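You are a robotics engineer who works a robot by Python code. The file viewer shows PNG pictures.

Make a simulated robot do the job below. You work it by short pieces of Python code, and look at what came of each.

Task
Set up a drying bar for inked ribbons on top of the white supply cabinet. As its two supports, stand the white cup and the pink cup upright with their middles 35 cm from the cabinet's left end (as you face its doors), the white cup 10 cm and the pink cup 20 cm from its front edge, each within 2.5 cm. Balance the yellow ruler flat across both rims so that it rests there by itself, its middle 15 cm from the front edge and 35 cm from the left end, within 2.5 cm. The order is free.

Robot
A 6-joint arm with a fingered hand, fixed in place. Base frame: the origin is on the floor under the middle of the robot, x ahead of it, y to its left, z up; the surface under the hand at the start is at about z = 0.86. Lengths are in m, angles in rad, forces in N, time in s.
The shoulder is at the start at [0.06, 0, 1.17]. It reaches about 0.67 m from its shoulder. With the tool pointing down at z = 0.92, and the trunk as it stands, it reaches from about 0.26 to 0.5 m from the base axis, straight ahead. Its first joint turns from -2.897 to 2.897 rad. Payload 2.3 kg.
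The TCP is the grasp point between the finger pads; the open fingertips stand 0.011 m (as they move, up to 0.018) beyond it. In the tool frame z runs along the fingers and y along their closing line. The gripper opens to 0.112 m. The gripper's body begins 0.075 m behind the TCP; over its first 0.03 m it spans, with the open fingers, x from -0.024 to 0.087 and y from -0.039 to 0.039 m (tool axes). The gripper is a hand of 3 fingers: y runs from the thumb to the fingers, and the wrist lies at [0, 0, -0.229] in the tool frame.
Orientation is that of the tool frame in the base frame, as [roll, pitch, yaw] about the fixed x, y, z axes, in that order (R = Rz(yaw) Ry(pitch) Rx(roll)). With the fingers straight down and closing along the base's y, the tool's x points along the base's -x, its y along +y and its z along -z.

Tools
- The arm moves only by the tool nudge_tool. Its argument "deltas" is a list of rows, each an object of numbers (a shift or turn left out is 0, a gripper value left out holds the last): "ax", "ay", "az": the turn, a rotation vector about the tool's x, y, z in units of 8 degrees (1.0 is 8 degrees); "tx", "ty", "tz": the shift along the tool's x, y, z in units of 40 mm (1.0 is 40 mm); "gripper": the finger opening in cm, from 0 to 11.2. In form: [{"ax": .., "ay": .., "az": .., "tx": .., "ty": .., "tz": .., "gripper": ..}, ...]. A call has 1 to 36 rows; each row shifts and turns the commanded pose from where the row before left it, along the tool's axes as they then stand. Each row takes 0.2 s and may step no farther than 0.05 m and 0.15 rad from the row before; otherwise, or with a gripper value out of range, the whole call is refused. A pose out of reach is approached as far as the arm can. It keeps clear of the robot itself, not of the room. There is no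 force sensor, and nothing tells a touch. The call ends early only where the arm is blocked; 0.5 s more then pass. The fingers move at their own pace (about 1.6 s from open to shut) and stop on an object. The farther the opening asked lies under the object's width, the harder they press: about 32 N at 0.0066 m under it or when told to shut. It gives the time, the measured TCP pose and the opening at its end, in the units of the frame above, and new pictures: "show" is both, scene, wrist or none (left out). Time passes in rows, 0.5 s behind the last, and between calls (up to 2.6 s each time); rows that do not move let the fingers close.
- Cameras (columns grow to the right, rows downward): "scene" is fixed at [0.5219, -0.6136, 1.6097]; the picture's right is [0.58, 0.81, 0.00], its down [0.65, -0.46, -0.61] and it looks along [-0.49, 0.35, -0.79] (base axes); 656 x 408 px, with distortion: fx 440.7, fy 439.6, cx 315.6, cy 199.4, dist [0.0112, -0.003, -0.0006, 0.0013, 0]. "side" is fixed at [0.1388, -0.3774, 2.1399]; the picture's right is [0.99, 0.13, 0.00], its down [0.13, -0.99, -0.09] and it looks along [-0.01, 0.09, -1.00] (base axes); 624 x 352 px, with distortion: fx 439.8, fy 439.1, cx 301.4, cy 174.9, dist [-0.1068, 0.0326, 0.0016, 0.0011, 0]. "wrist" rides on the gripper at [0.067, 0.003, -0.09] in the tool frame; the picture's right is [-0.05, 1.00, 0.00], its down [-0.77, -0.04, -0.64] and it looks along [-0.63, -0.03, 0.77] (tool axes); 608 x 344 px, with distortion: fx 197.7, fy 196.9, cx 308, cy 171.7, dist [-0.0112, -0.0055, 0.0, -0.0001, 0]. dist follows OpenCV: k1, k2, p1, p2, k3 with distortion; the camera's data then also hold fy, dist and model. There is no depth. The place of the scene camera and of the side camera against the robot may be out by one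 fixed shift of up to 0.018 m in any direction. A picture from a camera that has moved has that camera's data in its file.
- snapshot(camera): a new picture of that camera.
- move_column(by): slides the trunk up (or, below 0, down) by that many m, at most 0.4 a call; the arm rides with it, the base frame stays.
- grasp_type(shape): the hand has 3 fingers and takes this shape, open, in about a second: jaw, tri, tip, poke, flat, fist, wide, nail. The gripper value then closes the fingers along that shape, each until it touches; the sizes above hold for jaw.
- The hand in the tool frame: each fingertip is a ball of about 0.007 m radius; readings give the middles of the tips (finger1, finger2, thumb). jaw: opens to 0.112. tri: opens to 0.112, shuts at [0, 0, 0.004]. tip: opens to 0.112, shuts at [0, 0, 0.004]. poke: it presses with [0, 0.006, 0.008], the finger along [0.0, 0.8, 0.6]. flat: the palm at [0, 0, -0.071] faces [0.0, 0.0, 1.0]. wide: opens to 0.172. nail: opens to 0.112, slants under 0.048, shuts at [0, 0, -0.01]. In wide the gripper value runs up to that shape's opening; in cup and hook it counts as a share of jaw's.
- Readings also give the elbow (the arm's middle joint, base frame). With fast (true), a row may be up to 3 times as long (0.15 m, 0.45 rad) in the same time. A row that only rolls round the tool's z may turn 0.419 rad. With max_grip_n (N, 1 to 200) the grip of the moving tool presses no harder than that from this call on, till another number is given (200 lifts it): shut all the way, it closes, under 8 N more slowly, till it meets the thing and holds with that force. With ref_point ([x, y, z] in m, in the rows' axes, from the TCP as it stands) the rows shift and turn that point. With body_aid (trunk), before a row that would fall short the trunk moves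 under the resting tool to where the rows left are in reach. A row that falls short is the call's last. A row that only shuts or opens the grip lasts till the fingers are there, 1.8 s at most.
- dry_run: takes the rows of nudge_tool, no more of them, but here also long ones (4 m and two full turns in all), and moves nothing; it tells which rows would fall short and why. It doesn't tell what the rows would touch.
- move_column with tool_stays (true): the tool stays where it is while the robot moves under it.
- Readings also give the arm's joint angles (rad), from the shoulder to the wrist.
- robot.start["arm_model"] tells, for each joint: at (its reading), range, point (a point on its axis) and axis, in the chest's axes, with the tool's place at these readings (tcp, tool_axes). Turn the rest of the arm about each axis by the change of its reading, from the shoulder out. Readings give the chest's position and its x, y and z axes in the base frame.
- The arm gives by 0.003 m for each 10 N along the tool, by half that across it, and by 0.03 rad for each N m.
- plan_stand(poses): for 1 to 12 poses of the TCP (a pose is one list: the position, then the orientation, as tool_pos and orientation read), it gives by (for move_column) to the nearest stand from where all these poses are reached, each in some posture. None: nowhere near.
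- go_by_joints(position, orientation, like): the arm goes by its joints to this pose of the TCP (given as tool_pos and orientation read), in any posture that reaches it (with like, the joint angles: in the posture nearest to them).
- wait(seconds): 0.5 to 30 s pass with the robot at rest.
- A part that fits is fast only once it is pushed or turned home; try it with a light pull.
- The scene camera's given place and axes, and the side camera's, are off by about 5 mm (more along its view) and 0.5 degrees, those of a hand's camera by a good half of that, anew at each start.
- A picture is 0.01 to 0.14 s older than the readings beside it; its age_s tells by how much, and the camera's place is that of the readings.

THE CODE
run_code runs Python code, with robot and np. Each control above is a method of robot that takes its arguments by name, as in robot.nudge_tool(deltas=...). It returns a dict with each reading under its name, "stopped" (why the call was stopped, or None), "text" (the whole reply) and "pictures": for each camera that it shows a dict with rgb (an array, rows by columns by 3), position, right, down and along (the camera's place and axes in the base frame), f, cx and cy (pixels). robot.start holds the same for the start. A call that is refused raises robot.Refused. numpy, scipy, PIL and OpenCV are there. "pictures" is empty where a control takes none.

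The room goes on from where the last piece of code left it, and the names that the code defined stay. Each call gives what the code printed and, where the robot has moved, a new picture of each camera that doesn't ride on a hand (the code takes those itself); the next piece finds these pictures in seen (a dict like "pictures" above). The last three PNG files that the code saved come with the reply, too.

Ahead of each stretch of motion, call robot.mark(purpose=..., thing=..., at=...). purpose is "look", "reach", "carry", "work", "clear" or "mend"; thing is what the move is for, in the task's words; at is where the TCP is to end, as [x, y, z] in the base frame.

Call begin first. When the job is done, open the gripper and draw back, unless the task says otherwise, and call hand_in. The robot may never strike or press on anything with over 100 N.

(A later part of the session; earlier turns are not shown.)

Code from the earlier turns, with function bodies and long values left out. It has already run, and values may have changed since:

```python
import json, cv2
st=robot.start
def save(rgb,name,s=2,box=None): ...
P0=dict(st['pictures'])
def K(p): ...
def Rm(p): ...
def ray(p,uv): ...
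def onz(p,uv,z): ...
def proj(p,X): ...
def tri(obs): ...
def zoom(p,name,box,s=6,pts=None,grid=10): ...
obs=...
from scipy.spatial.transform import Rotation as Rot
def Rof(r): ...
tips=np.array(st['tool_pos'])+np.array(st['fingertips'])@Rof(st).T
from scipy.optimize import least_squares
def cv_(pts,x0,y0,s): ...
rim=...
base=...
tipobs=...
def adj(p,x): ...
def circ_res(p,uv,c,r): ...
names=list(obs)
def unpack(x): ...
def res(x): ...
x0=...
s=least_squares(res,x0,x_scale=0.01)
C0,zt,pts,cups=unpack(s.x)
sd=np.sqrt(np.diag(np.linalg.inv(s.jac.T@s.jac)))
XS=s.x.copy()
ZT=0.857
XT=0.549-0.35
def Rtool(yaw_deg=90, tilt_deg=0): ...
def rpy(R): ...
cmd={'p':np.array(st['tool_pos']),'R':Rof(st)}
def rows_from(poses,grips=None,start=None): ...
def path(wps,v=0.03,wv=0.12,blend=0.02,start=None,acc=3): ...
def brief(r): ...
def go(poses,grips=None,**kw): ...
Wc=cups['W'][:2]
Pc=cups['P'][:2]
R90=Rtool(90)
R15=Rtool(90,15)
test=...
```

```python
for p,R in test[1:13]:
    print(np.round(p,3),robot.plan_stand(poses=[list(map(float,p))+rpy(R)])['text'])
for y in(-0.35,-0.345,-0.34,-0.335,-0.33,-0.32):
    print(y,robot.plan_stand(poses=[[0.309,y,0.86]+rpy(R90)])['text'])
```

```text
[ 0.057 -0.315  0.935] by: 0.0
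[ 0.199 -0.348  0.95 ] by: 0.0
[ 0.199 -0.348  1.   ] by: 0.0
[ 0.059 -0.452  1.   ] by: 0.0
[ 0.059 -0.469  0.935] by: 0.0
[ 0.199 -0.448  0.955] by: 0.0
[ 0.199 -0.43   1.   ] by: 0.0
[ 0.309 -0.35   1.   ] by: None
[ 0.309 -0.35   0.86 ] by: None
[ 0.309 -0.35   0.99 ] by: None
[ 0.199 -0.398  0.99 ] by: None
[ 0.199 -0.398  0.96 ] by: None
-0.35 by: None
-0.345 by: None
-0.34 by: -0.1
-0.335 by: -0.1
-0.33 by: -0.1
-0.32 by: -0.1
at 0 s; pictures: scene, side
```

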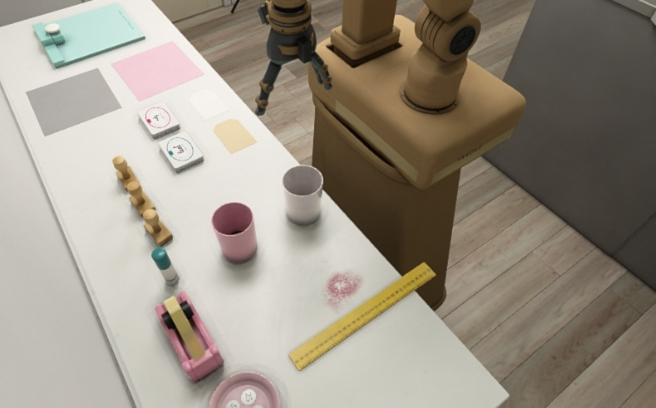

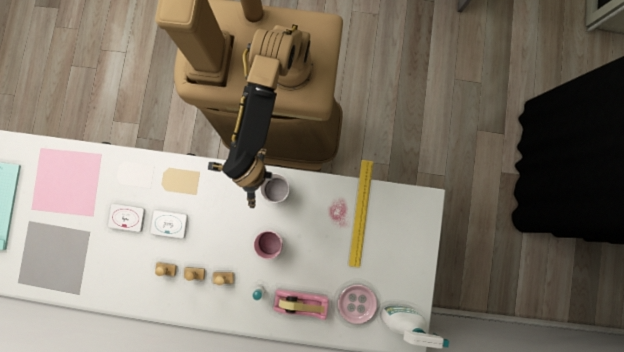

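```python
robot.mark(purpose='reach',thing='white cup',at=[float(Wc[0]),float(Wc[1]),0.935])
ps=path([([*Wc,1.0],R90)],v=0.03,wv=0.14)
print(len(ps))
r=go(ps,show='wrist')
r1=r; W1=r['pictures']['wrist']
def wadj(p,r):
    # apply the hand camera's correction (found at the start) in the tool frame
    T=Rof(r)@Rof(st).T
    return adj(p,np.r_[T@XS[12:15],T@XS[15:18]])
def circle(c,z,rad,n=24): return [[c[0]+rad*np.cos(t),c[1]+rad*np.sin(t),z] for t in np.linspace(0,2*np.pi,n,endpoint=False)]
W1c=wadj(W1,r)
zoom(W1,'w.png',(0,0,608,344),2.5,proj(W1c,circle(Wc,ZT+cups['W'][2],cups['W'][3])),grid=50)
```

```text
14
{'stopped': None, 'clock': 3.9, 'tool_pos': [0.0582, -0.3161, 0.999], 'orientation': [3.138, 0.005, -1.576], 'finger_gap': 0.1118, 'fingertips': [[0.0099, 0.0622, 0.0042], [-0.0103, 0.0614, 0.0055], [-0.0002, -0.0633, 0.0038]], 'joint angles': [1.571, 0.538, 0.0, 1.787, -0.26, 0.958, 1.325], 'chest position': [-0.0024, 0.0006, 1.1697]}
err [ 0.0015 -0.0009 -0.001 ] [ 0.005   0.0036 -0.0052]
at 4 s; pictures: scene, side, w.png
```

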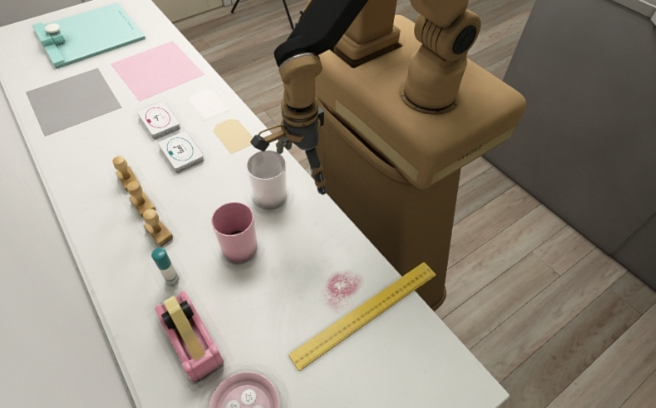

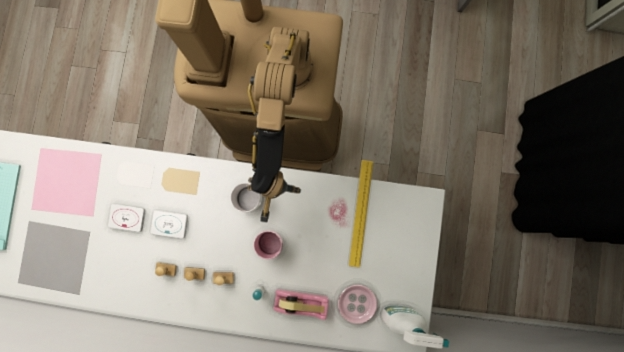

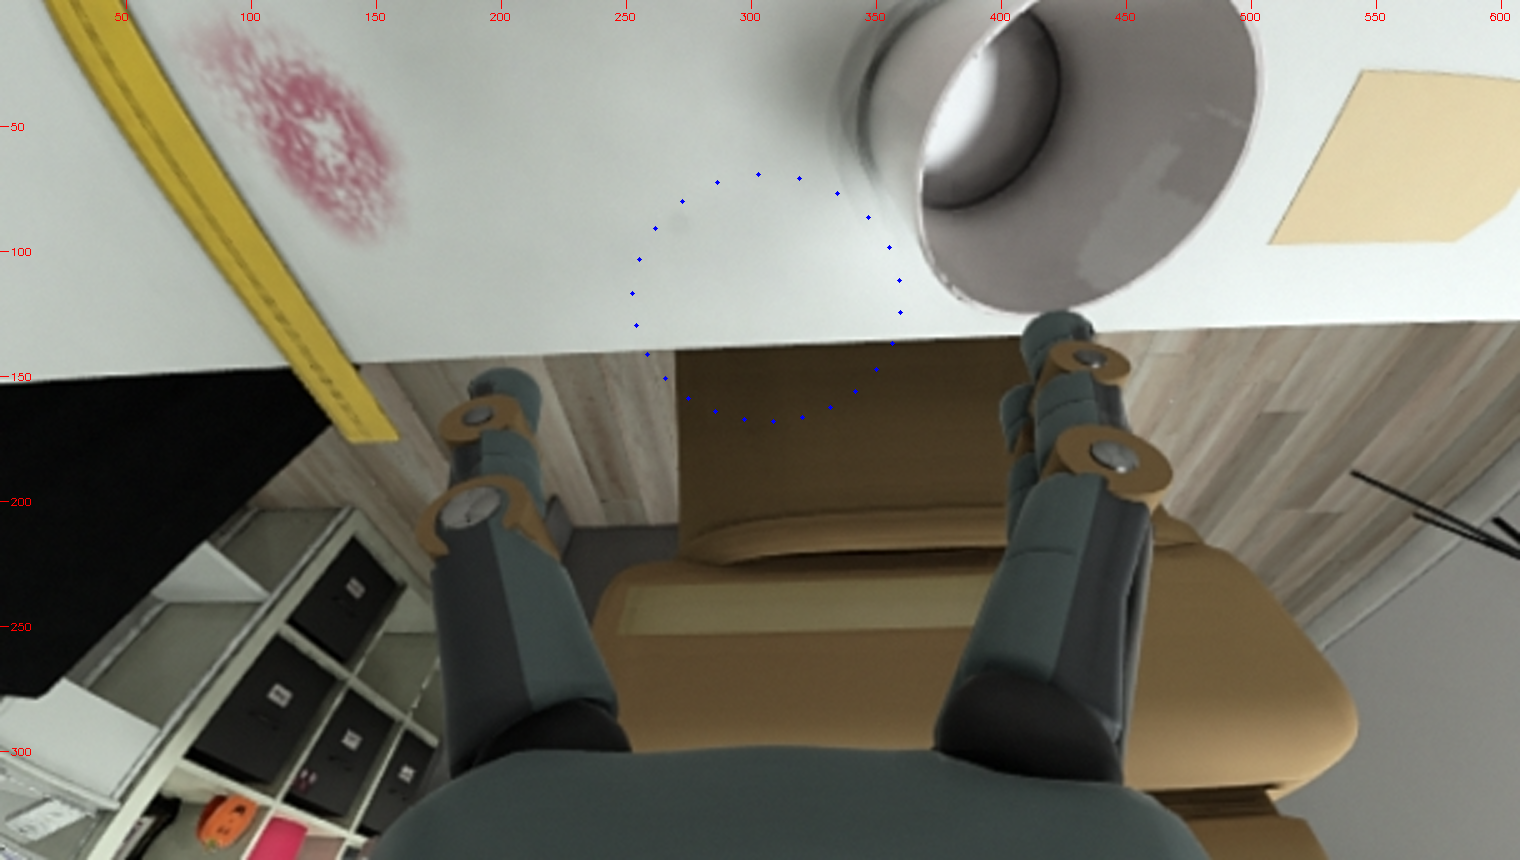

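```python
S1=dict(seen)
def cadj(p,c):
    sh=XS[18:21]
    return adj(p,(XS[0:6] if c=='scene' else XS[6:12])+np.r_[sh,0,0,0])
zoom(S1['scene'],'a.png',(200,110,350,270),7)
zoom(S1['side'],'b.png',(210,160,310,270),9)
w2=robot.snapshot(camera='wrist')['pictures']['wrist']
zoom(w2,'c.png',(330,0,530,140),7)
for c in('scene','side'):
    d=np.abs(S1[c]['rgb'].astype(float)-P0[c]['rgb'].astype(float)).max(2)
    m=(cv2.GaussianBlur(d,(3,3),0)>30).astype(np.uint8)
    n,l,stt,cen=cv2.connectedComponentsWithStats(m)
    print(c,[tuple(s_) for s_ in stt[1:].tolist() if s_[4]>15])
```

```text
scene [(247, 0, 121, 248, 14046), (410, 0, 18, 17, 188), (465, 0, 8, 15, 65), (438, 17, 7, 7, 19), (423, 19, 6, 10, 29), (437, 28, 7, 11, 24), (414, 31, 9, 12, 31), (450, 31, 10, 22, 52)]
side [(234, 24, 64, 115, 3046), (296, 31, 9, 12, 59), (242, 33, 17, 42, 177), (264, 41, 5, 6, 16), (293, 73, 4, 14, 44), (251, 132, 7, 11, 47), (231, 134, 5, 11, 39), (207, 144, 96, 80, 3589), (257, 148, 10, 8, 56)]
at 4 s; pictures: a.png, b.png, c.png
```

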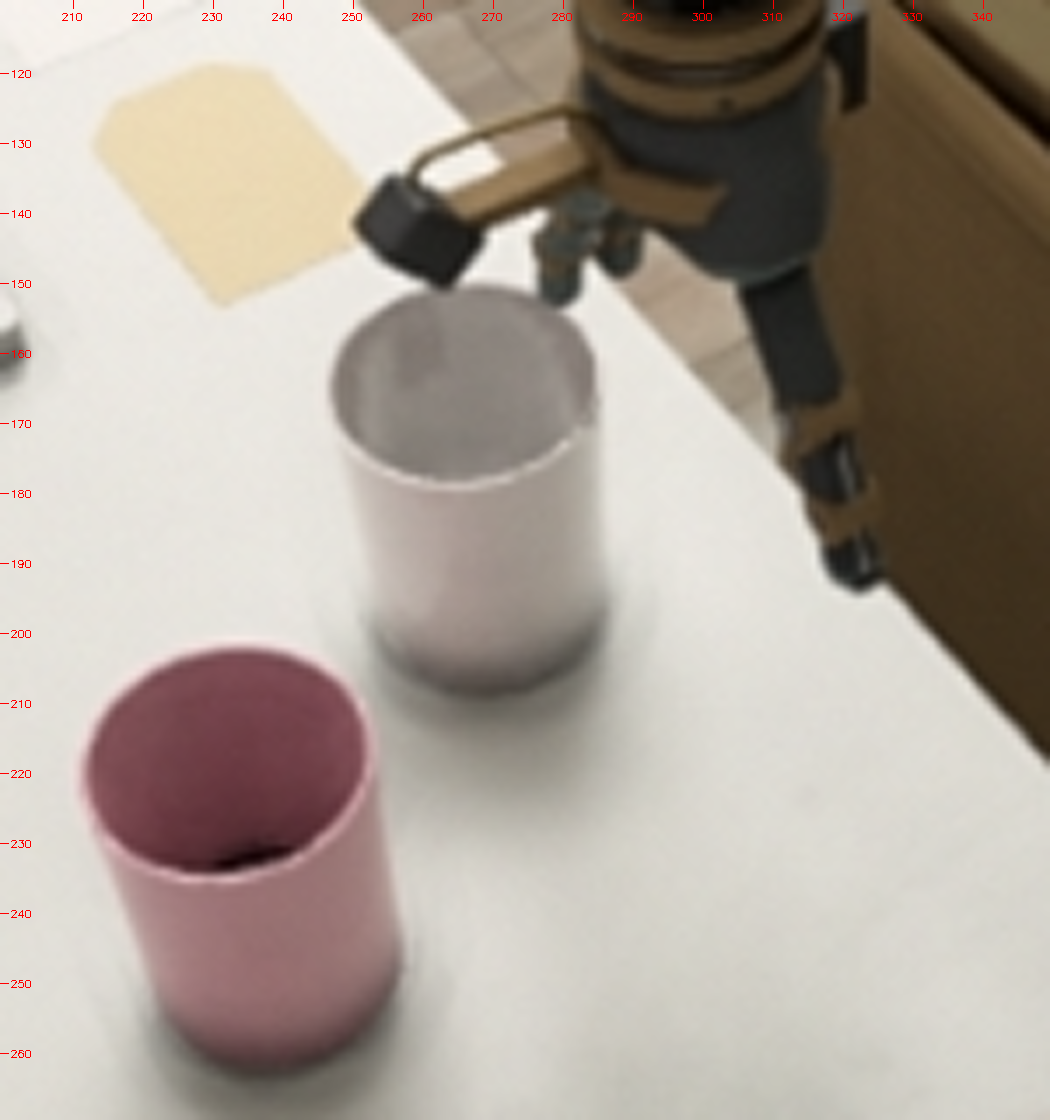

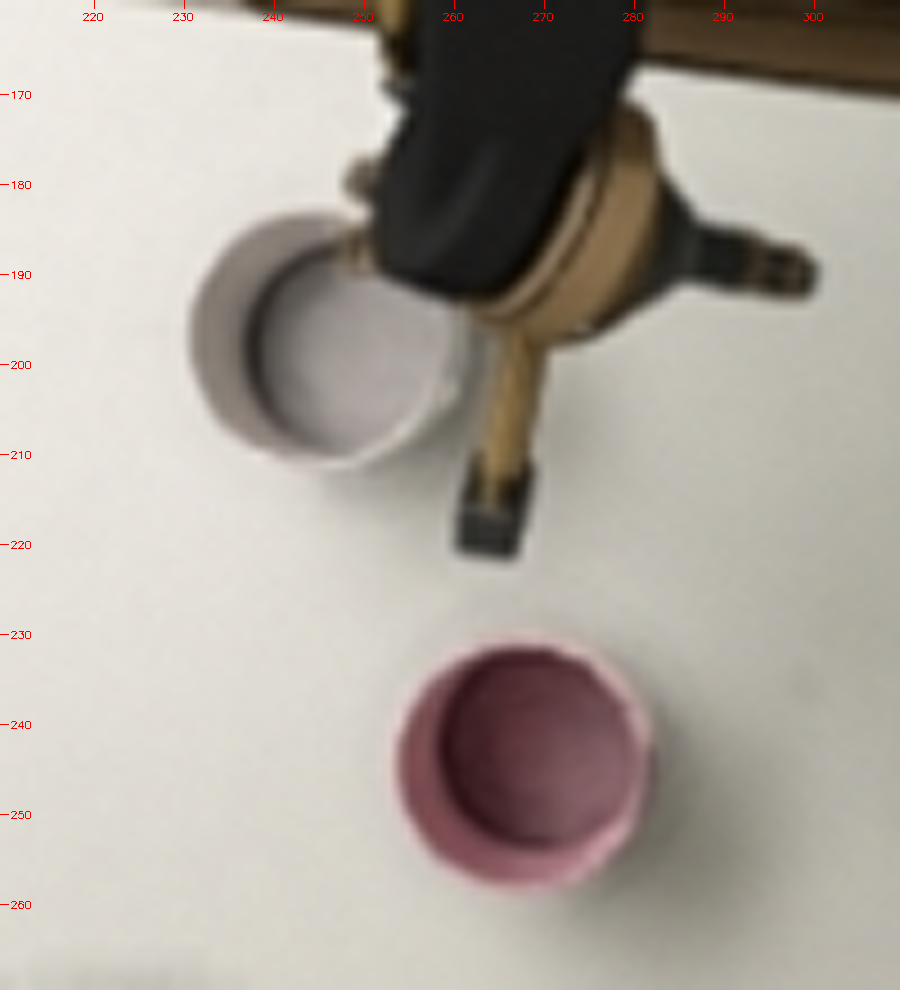

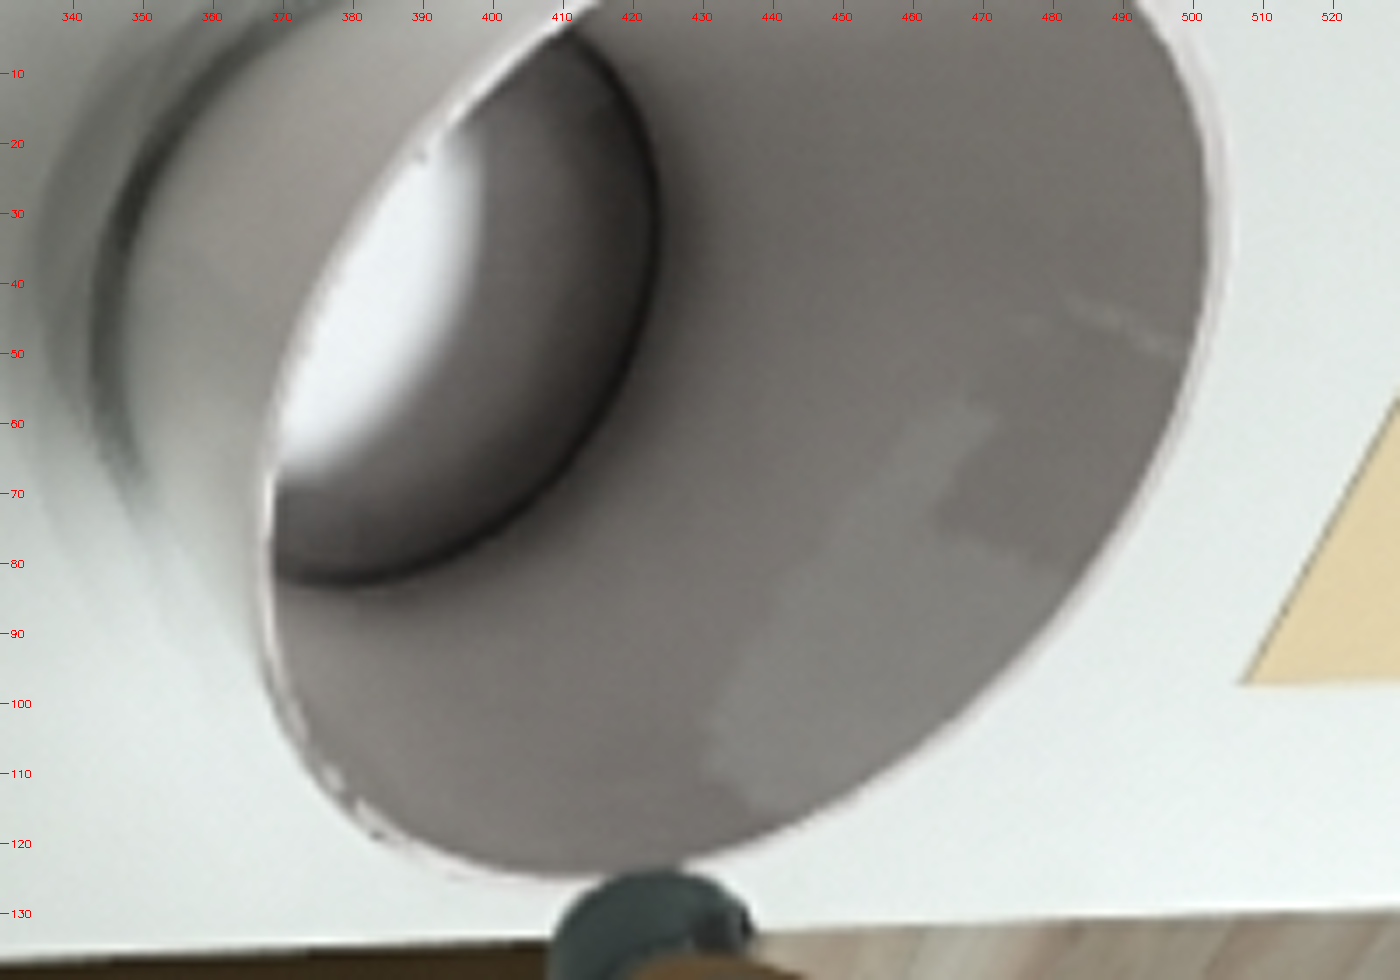

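```python
rimW={'scene':(C0['scene'],cv_([(333,390),(365,322),(490,287),(597,390),(560,450),(455,486),(370,460)],200,110,7)),
'side':(C0['side'],cv_([(190,340),(225,252),(310,213),(230,428),(325,466),(440,395)],210,160,9)),
'wrist':(W1c,cv_([(590,5),(450,115),(330,275),(268,500),(285,700),(400,840),(540,879),(800,828),(1000,690),(1160,480),(1219,240),(1190,70)],330,0,7))}
def fitrim(d,x0,fixh=None):
    def f(x):
        h=x[2] if fixh is None else fixh
        return np.r_[[circ_res(p,uv,np.array([x[0],x[1],h]),x[3]) for p,l in d.values() for uv in l],(x[2]-x0[2])*1]
    s=least_squares(f,x0,x_scale=0.01); return s.x,np.abs(s.fun).max()
print(fitrim(rimW,[-0.02,-0.35,0.958,0.0386]))
for k in rimW: print(k,fitrim({k:rimW[k]},[-0.02,-0.35,0.958,0.0386],0.9585))
# ruler corners and the front edge from this view
for uv in [(347/2.5,443/2.5),(399/2.5,440/2.5)]: print(onz(W1c,np.array(uv)-.5,ZT+0.002),tri([(W1c,np.array(uv)-.5),(C0['wrist'],np.array(obs['C' if uv[0]<150 else 'D']['wrist'])),(C0['scene'],np.array(obs['C' if uv[0]<150 else 'D']['scene']))]))
for uv in [(0,382/2.5),(675/2.5,350/2.5),(1510/2.5,320/2.5)]: print(onz(W1c,np.array(uv)-.5,ZT))
print(tri([(W1c,np.array((322/2.5,134/2.5))-.5)]+[(C0[c],np.array(obs['stain'][c])) for c in C0]))
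print(tri([(W1c,np.array((507.3,97.3))),(C0['scene'],np.array((256.3,141.7)))]))
```

```text
(array([-0.0206, -0.3511,  0.9594,  0.0384]), np.float64(1.4904529682357015))
scene (array([-0.0177, -0.3517,  0.958 ,  0.0377]), np.float64(0.2503708568446515))
side (array([-0.0179, -0.3512,  0.958 ,  0.0388]), np.float64(0.32441528491415766))
wrist (array([-0.0213, -0.3509,  0.958 ,  0.0387]), np.float64(1.4473241092790743))
[ 0.3289 -0.1929  0.859 ] (array([ 0.327 , -0.1943,  0.8613]), [array([-0.4,  0.3]), array([-0.3, -0.4]), array([ 0.3, -0.1])])
[ 0.2941 -0.1937  0.859 ] (array([ 0.2931, -0.1939,  0.8592]), [array([ 0.5, -0.1]), array([0.1, 0.3]), array([-0.3,  0.2])])
[ 0.5301 -0.2506  0.857 ]
[ 0.111  -0.2474  0.857 ]
[-0.3464 -0.2465  0.857 ]
(array([ 0.2395, -0.3565,  0.8573]), [array([0.8, 1.6]), array([-0.2,  0.1]), array([0.1, 0.3]), array([-0.1, -0. ])])
(array([-0.1507, -0.3035,  0.8852]), [array([-0.3, -1.2]), array([ 0.3, -0.5])])
at 4 s; pictures: none, as the robot has not moved
```

```python
Wc=np.array([-0.0200,-0.3511])
robot.mark(purpose='reach',thing='white cup',at=[float(Wc[0]),float(Wc[1]),0.935])
ps=path([([Wc[0]+0.005,Wc[1]+0.002,0.998],R90),([*Wc,0.985],R90)],v=0.03,blend=0.015,acc=2)
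print(len(ps))
r=go(ps,show='wrist')
W2=r['pictures']['wrist'];W2c=wadj(W2,r)
zoom(W2,'w.png',(150,0,470,260),4,proj(W2c,circle(Wc,0.9585,0.0386)),grid=20)
```

```text
5
{'stopped': None, 'clock': 5.4, 'tool_pos': [-0.0193, -0.3511, 0.9853], 'orientation': [3.139, 0.0, -1.572], 'finger_gap': 0.1118, 'fingertips': [[0.0099, 0.0622, 0.0042], [-0.0103, 0.0614, 0.0055], [-0.0002, -0.0633, 0.0038]], 'joint angles': [1.787, 0.728, 0.0, 1.508, -0.29, 1.059, 1.075], 'chest position': [-0.0027, 0.0004, 1.1697]}
err [0.0007 0.     0.0003] [ 0.      0.0026 -0.0012]
at 5 s; pictures: scene, side, w.png
```

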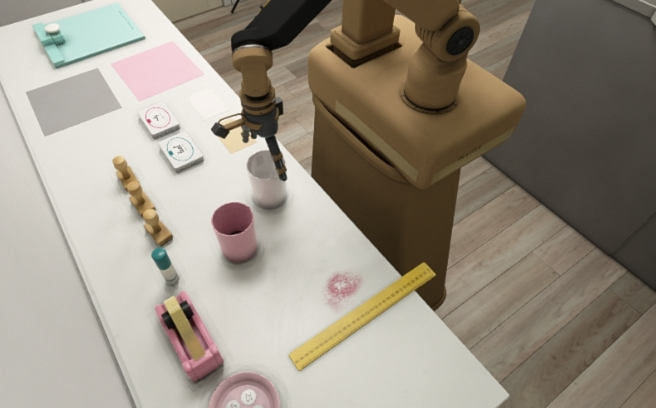

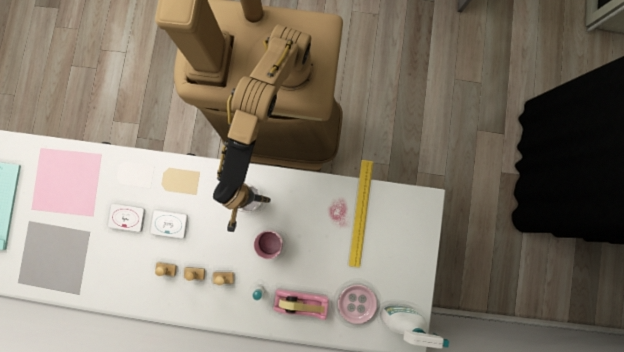

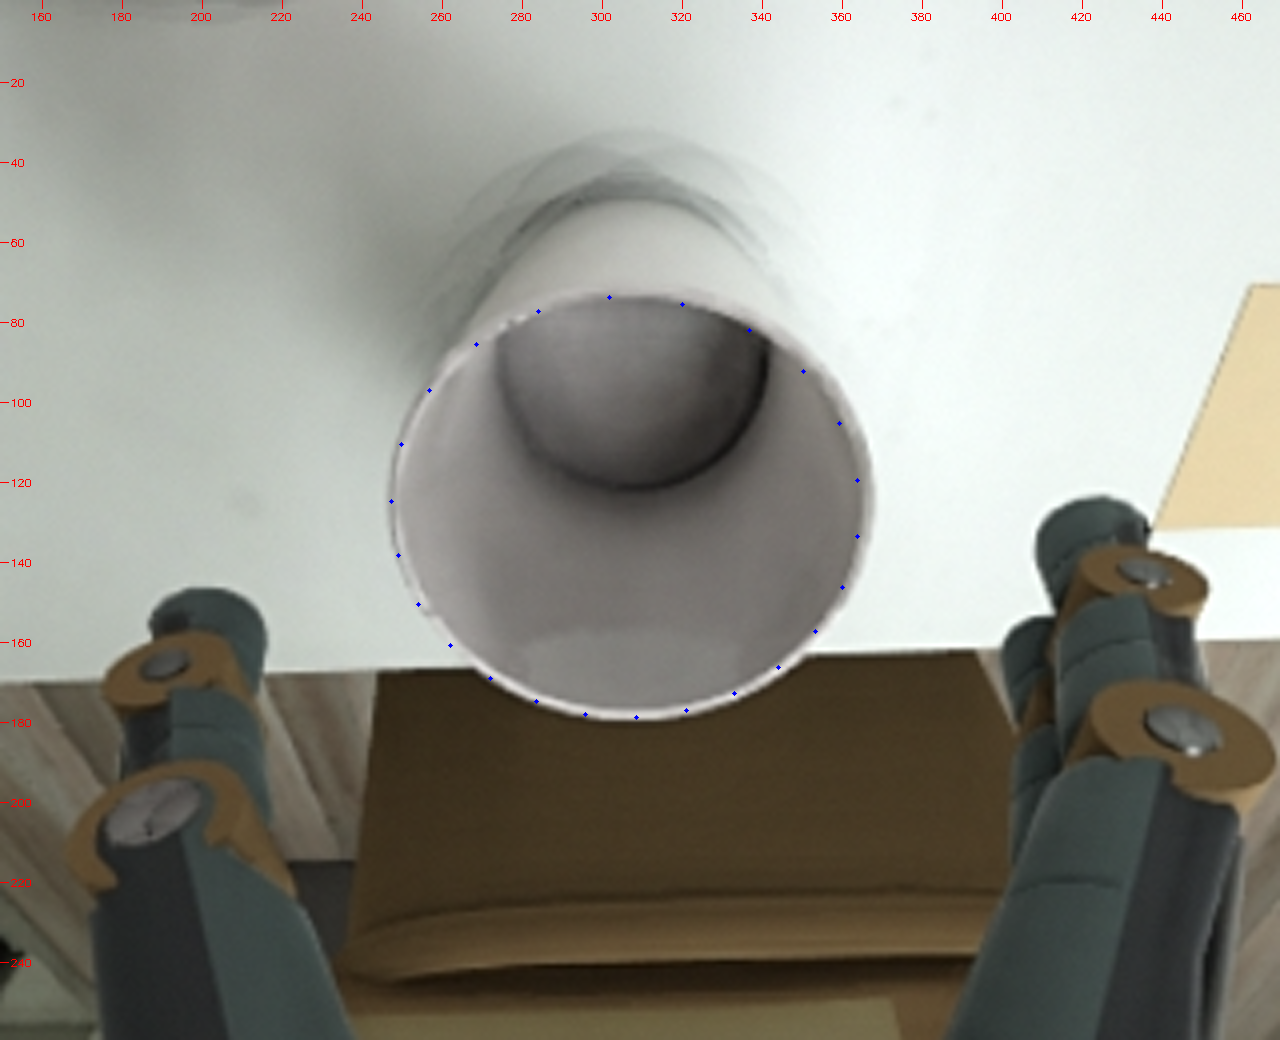

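```python
Wc=np.array([-0.0210,-0.3511])
ps=path([([*Wc,0.936],R90)],v=0.02,acc=2)
g=[None]*len(ps); g[-1]=10.0; g[-2]=10.6
ps+= [ps[-1]]; g+=[6.0]
r=go(ps,g,show='wrist',max_grip_n=12)
rg=r
W3=r['pictures']['wrist'];W3c=wadj(W3,r)
zoom(W3,'w.png',(100,0,520,344),3,proj(W3c,circle(Wc,0.9585,0.0386)),grid=20)
```

```text
{'stopped': None, 'clock': 8.2, 'tool_pos': [-0.0191, -0.3525, 0.9373], 'orientation': [3.138, -0.001, -1.572], 'finger_gap': 0.0698, 'fingertips': [[0.0105, 0.0405, 0.0053], [-0.0099, 0.041, 0.0054], [0.0, -0.0455, 0.0029]], 'joint angles': [1.787, 0.86, 0.0, 1.515, -0.241, 0.89, 1.127], 'chest position': [-0.001, -0.0004, 1.1708]}
err [ 0.0019 -0.0014  0.0013] [-0.001   0.0036 -0.0012]
at 8 s; pictures: scene, side, w.png
```

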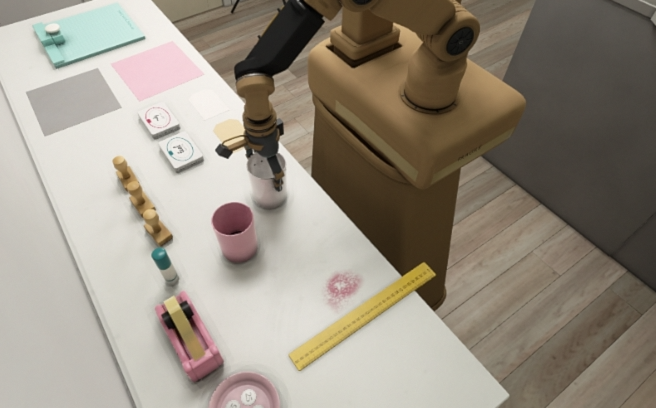

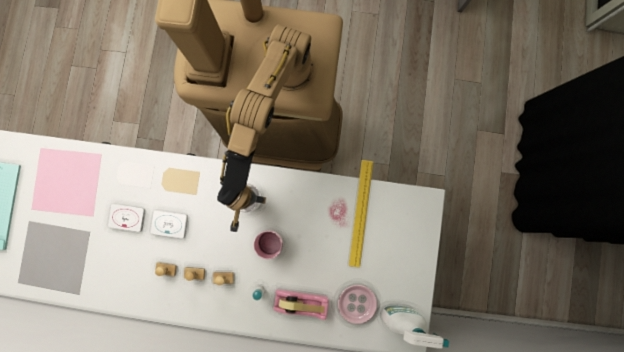

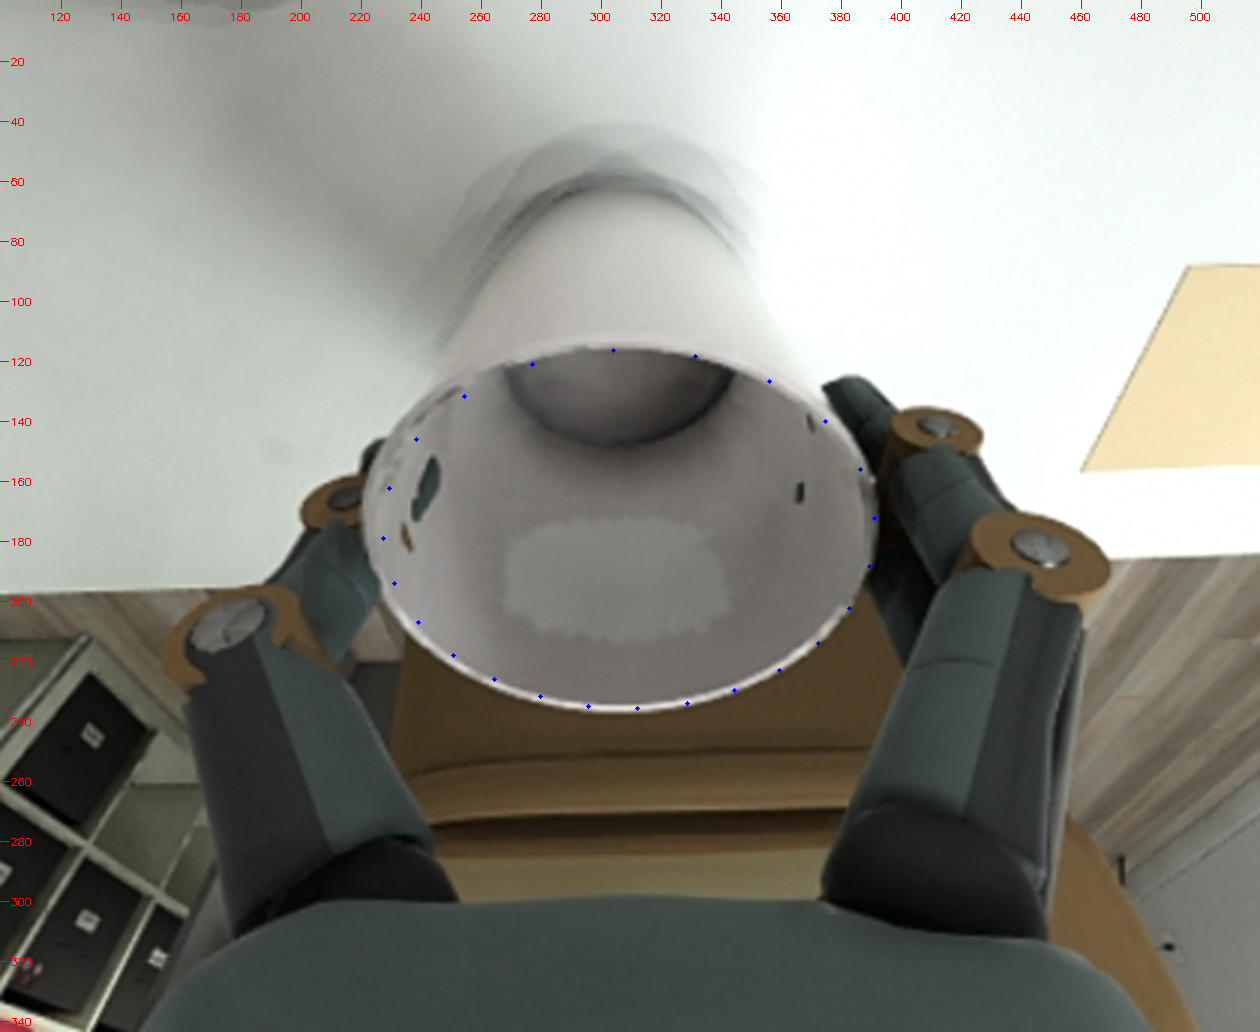

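```python
WT=np.array([XT-0.001,-0.346])
robot.mark(purpose='carry',thing='white cup',at=[float(WT[0]),float(WT[1]),0.936])
ps=path([([*Wc,0.962],R90),([*WT,0.962],R90),([*WT,0.941],R90)],v=0.028,blend=0.02,acc=4)
ps+=[(np.array([*WT,0.938]),R90),(np.array([*WT,0.936]),R90)]
print(len(ps))
r=go(ps,show='wrist')
W4=r['pictures']['wrist'];W4c=wadj(W4,r)
zoom(W4,'w.png',(100,0,520,344),3,proj(W4c,circle([XT,-0.346],0.9585,0.0386)),grid=20)
```

```text
15
{'stopped': None, 'clock': 11.5, 'tool_pos': [0.1992, -0.3471, 0.9365], 'orientation': [3.138, -0.001, -1.572], 'finger_gap': 0.0692, 'fingertips': [[0.0096, 0.0396, 0.0041], [-0.0095, 0.041, 0.0045], [0.0, -0.0455, 0.0029]], 'joint angles': [1.185, 0.913, 0.0, 1.408, -0.26, 0.96, 1.709], 'chest position': [-0.0013, -0.0003, 1.171]}
err [ 0.0012 -0.0011  0.0005] [-0.001   0.0036 -0.0012]
at 12 s; pictures: scene, side, w.png
```

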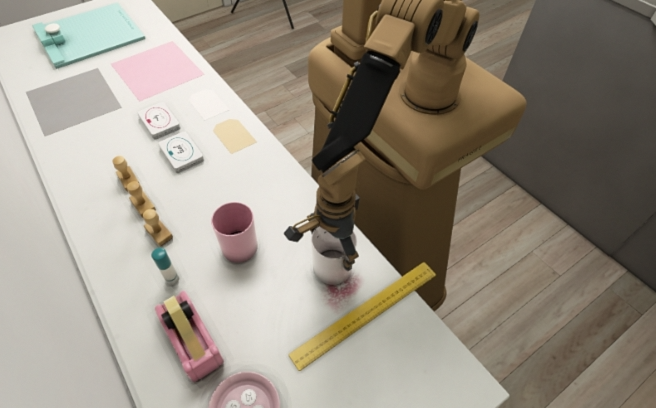

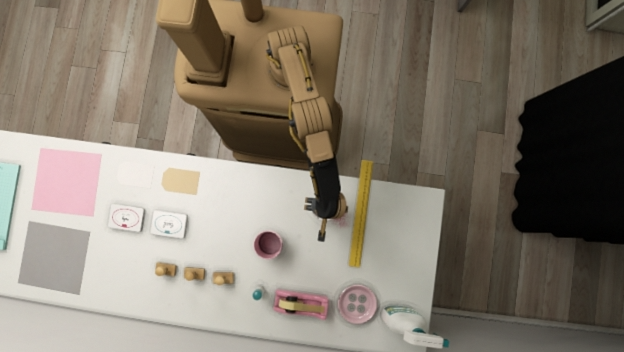

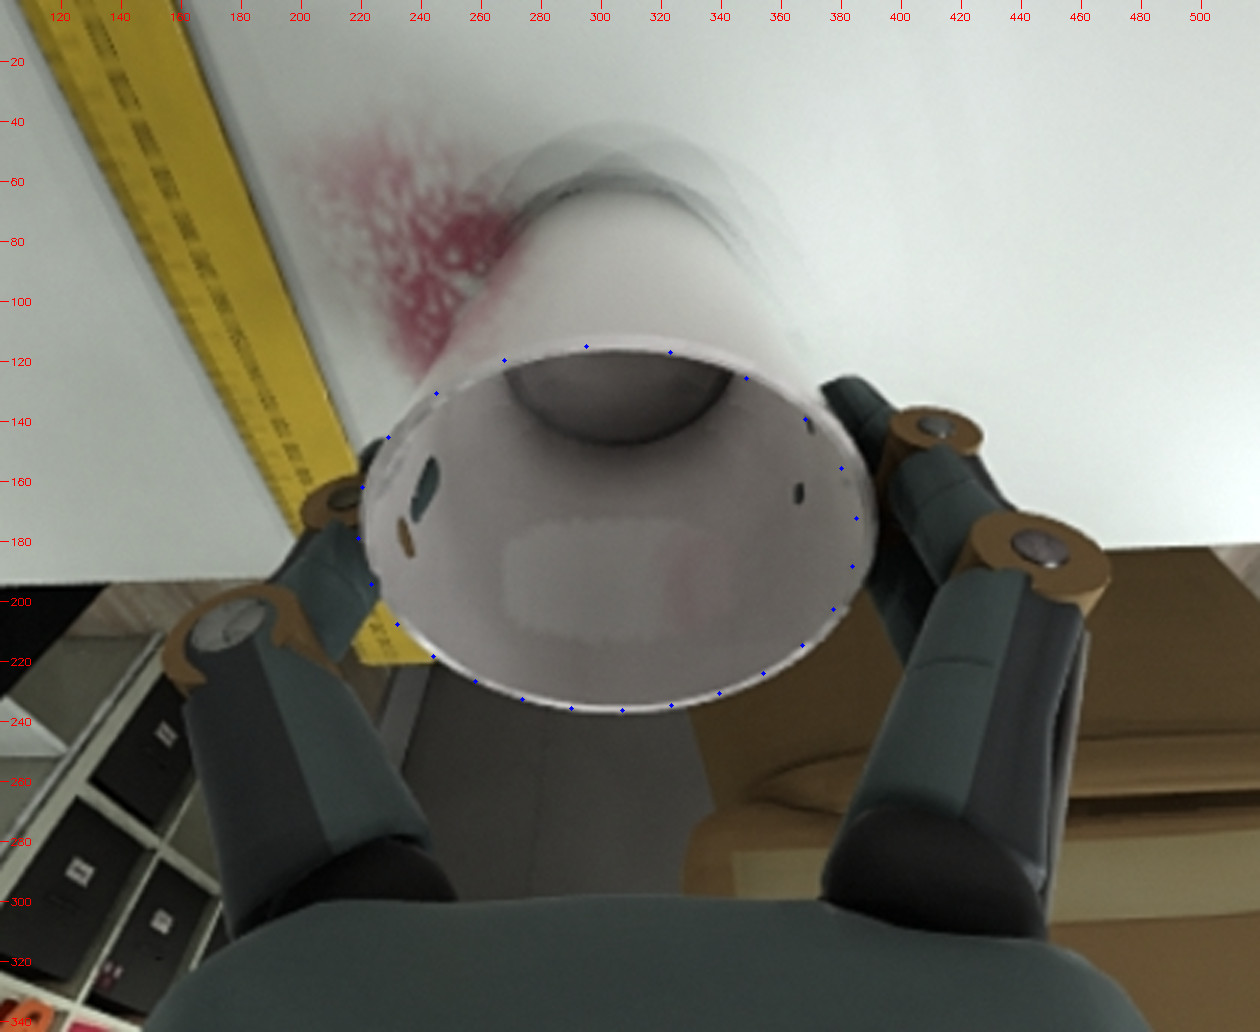

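```python
robot.mark(purpose='clear',thing='white cup',at=[float(WT[0]),float(WT[1]),0.995])
ps=[(cmd['p'],R90)]; g=[10.5]
up=path([([*WT,0.995],R90)],v=0.025,acc=2)
up=[(np.array([*WT,z]),R90) for z in(0.946,0.964,0.984)]
ps+=up; g+=[11.0]+[None]*(len(up)-1)
pre=np.array([Pc[0],Pc[1]+0.010,0.987])
rest=path([([*WT,1.004],R90),([Pc[0]+0.01,Pc[1]+0.02,1.004],R15),(pre,R15)],v=0.028,blend=0.02,start=up[-1],acc=2)
print(robot.dry_run(deltas=rows_from(ps+rest))['text'])
r=go(ps,g)
robot.mark(purpose='reach',thing='pink cup',at=[float(Pc[0]),float(Pc[1]),0.936])
r=go(rest,show='wrist')
W5=r['pictures']['wrist'];W5c=wadj(W5,r)
zoom(W5,'w.png',(100,0,520,344),3,proj(W5c,circle(Pc,0.958,0.0367)+circle([XT,-0.346],0.9585,0.0386)),grid=20)
```

```text
every row is in reach
fingertips at the last pose, as now bent (base frame): [[0.02, -0.471, 0.985], [0.019, -0.451, 0.98], [0.105, -0.461, 0.983]]
{'stopped': None, 'clock': 14.0, 'tool_pos': [0.2, -0.3476, 0.9841], 'orientation': [3.14, -0.001, -1.572], 'finger_gap': 0.1102, 'fingertips': [[0.01, 0.062, 0.0054], [-0.0099, 0.0622, 0.0048], [0.0002, -0.0614, 0.0032]], 'joint angles': [1.185, 0.801, 0.0, 1.377, -0.311, 1.129, 1.655], 'chest position': [-0.0014, -0.0003, 1.1709]}
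err [ 0.002  -0.0016  0.0001] [-0.001   0.0016 -0.0012]
{'stopped': None, 'clock': 16.3, 'tool_pos': [0.0585, -0.4609, 0.9871], 'orientation': [3.141, -0.257, -1.571], 'finger_gap': 0.1102, 'fingertips': [[0.01, 0.062, 0.0054], [-0.0099, 0.0622, 0.0048], [0.0002, -0.0614, 0.0032]], 'joint angles': [1.571, 0.937, 0.0, 1.126, -0.258, 0.958, 1.319], 'chest position': [-0.0018, -0.0006, 1.1709]}
err [-0.0004 -0.0018  0.0001] [ 0.0048  0.0006 -0.0004]
at 16 s; pictures: scene, side, w.png
```

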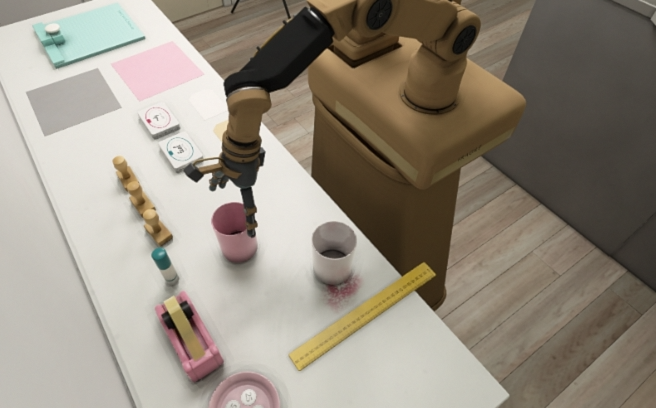

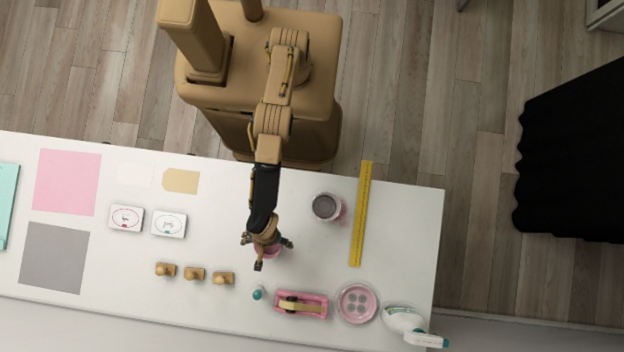

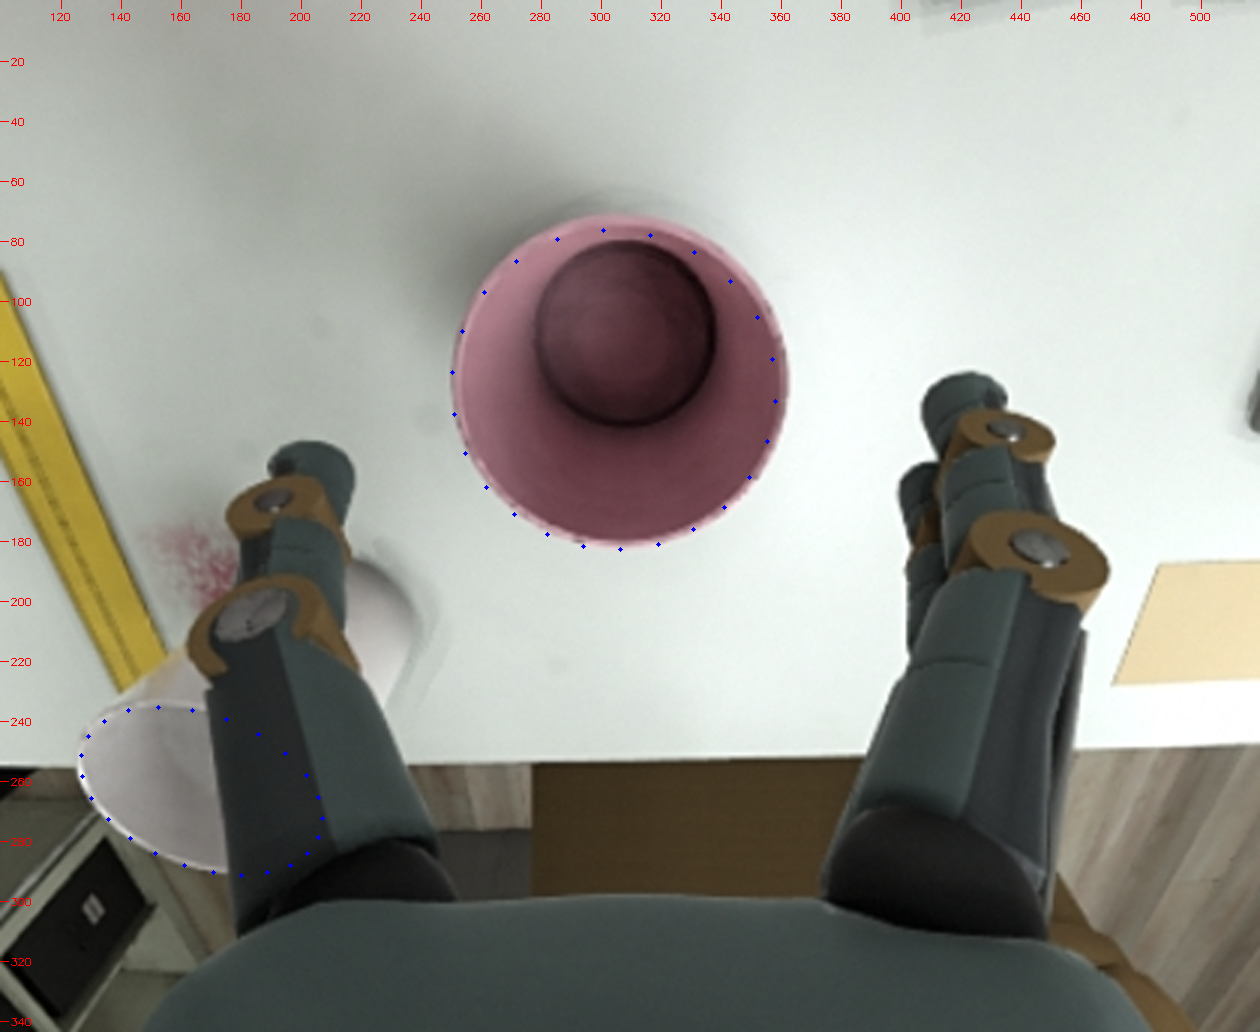

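```python
d={'w':(W5c,cv_([(454,380),(500,265),(620,216),(740,265),(786,380),(740,495),(620,546),(500,495)],100,0,3))}
print(fitrim(d,[0.058,-0.47,0.958,0.0367],0.9585))
Pg=np.array([0.0575,-0.4688])
ps=path([([*Pg,0.936],R15)],v=0.02,acc=2)
g=[None]*len(ps); g[-1]=9.6; g[-2]=10.3
ps+= [ps[-1]]; g+=[5.8]
r=go(ps,g,show='wrist',max_grip_n=12)
W6=r['pictures']['wrist'];W6c=wadj(W6,r)
zoom(W6,'w.png',(100,0,520,344),3,proj(W6c,circle([0.0577,-0.471],0.9585,0.0372)),grid=20)
```

```text
(array([ 0.0574, -0.4711,  0.958 ,  0.0374]), np.float64(0.4231356904096394))
{'stopped': None, 'clock': 19.2, 'tool_pos': [0.0612, -0.4696, 0.9366], 'orientation': [3.141, -0.257, -1.569], 'finger_gap': 0.067, 'fingertips': [[0.01, 0.0394, 0.0039], [-0.0095, 0.0392, 0.005], [-0.0004, -0.0431, 0.0036]], 'joint angles': [1.566, 1.093, 0.0, 1.056, -0.23, 0.853, 1.354], 'chest position': [-0.0018, -0.0007, 1.1709]}
err [ 0.0037 -0.0008  0.0006] [0.0048 0.0006 0.0016]
at 19 s; pictures: scene, side, w.png
```

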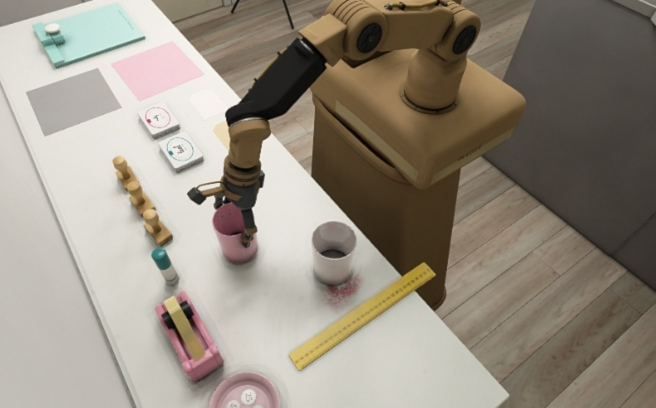

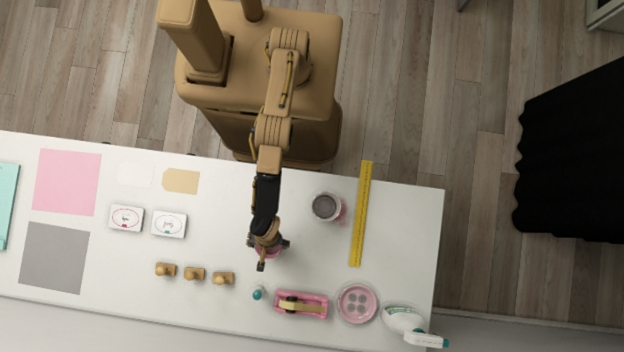

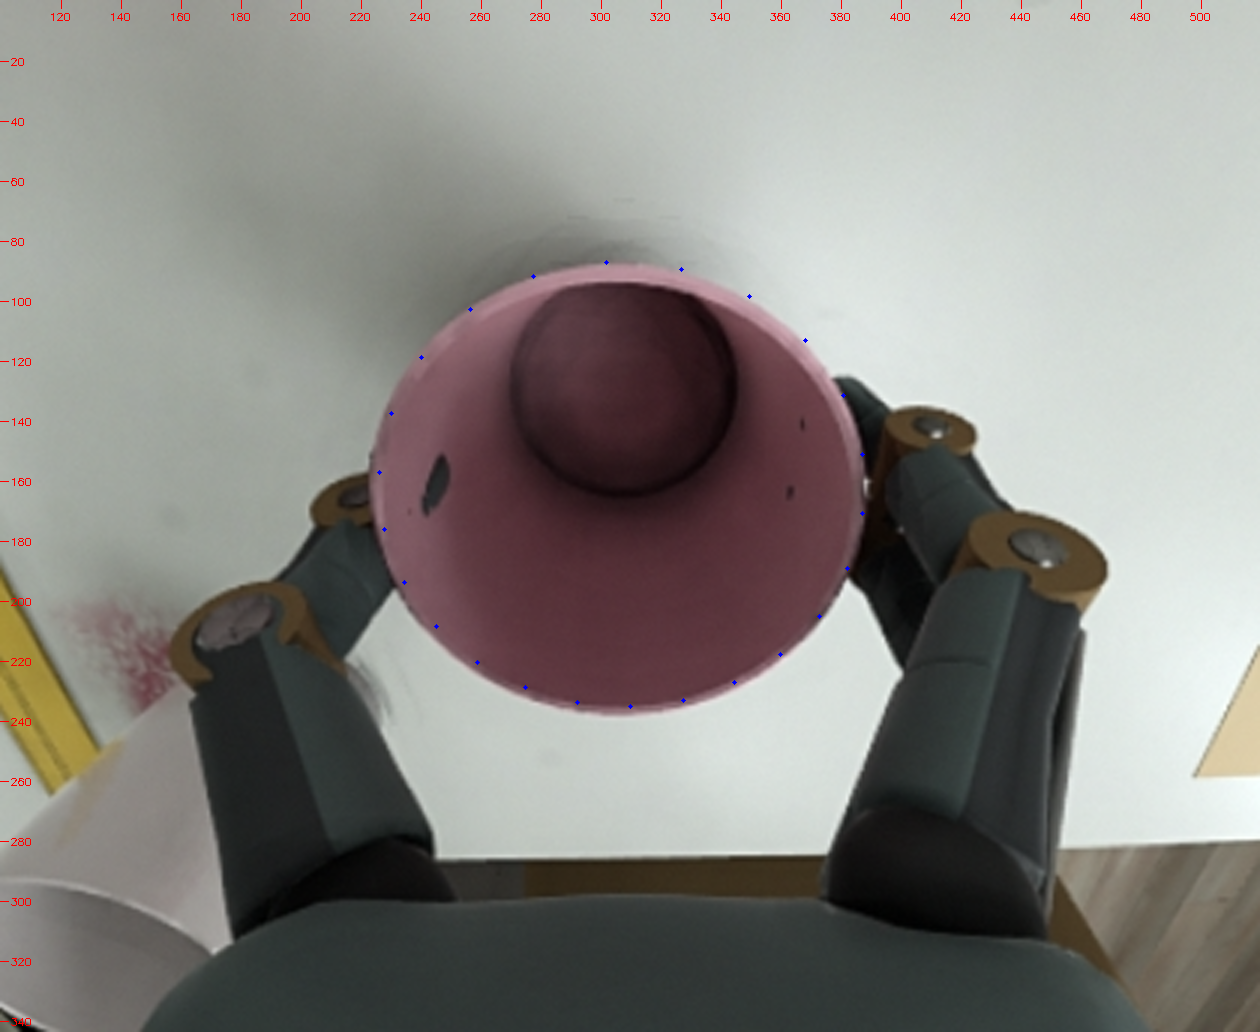

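```python
PT=np.array([XT,-0.449])
robot.mark(purpose='carry',thing='pink cup',at=[float(PT[0]),float(PT[1]),0.936])
ps=path([([*Pg,0.960],R15),([*PT,0.960],R15),([*PT,0.941],R15)],v=0.025,blend=0.02,acc=4)
ps+=[(np.array([*PT,0.938]),R15),(np.array([*PT,0.9357]),R15)]
print(len(ps),robot.dry_run(deltas=rows_from(ps))['text'])
r=go(ps,show='wrist')
W7=r['pictures']['wrist'];W7c=wadj(W7,r)
zoom(W7,'w.png',(0,0,608,344),2.5,proj(W7c,circle([XT,-0.450],0.9585,0.0372)+circle([XT,-0.346],0.9585,0.0386)),grid=20)
```

```text
13 every row is in reach
fingertips at the last pose, as now bent (base frame): [[0.161, -0.461, 0.933], [0.161, -0.442, 0.927], [0.243, -0.451, 0.931]]
{'stopped': None, 'clock': 22.0, 'tool_pos': [0.1996, -0.452, 0.9358], 'orientation': [3.139, -0.258, -1.569], 'finger_gap': 0.0656, 'fingertips': [[0.01, 0.0375, 0.0043], [-0.0094, 0.0391, 0.0044], [0.0, -0.0435, 0.0027]], 'joint angles': [1.225, 1.141, 0.0, 0.958, -0.374, 0.934, 1.745], 'chest position': [-0.0015, -0.0001, 1.171]}
err [ 0.0006 -0.003   0.0001] [0.0038 0.0025 0.0011]
at 22 s; pictures: scene, side, w.png
```

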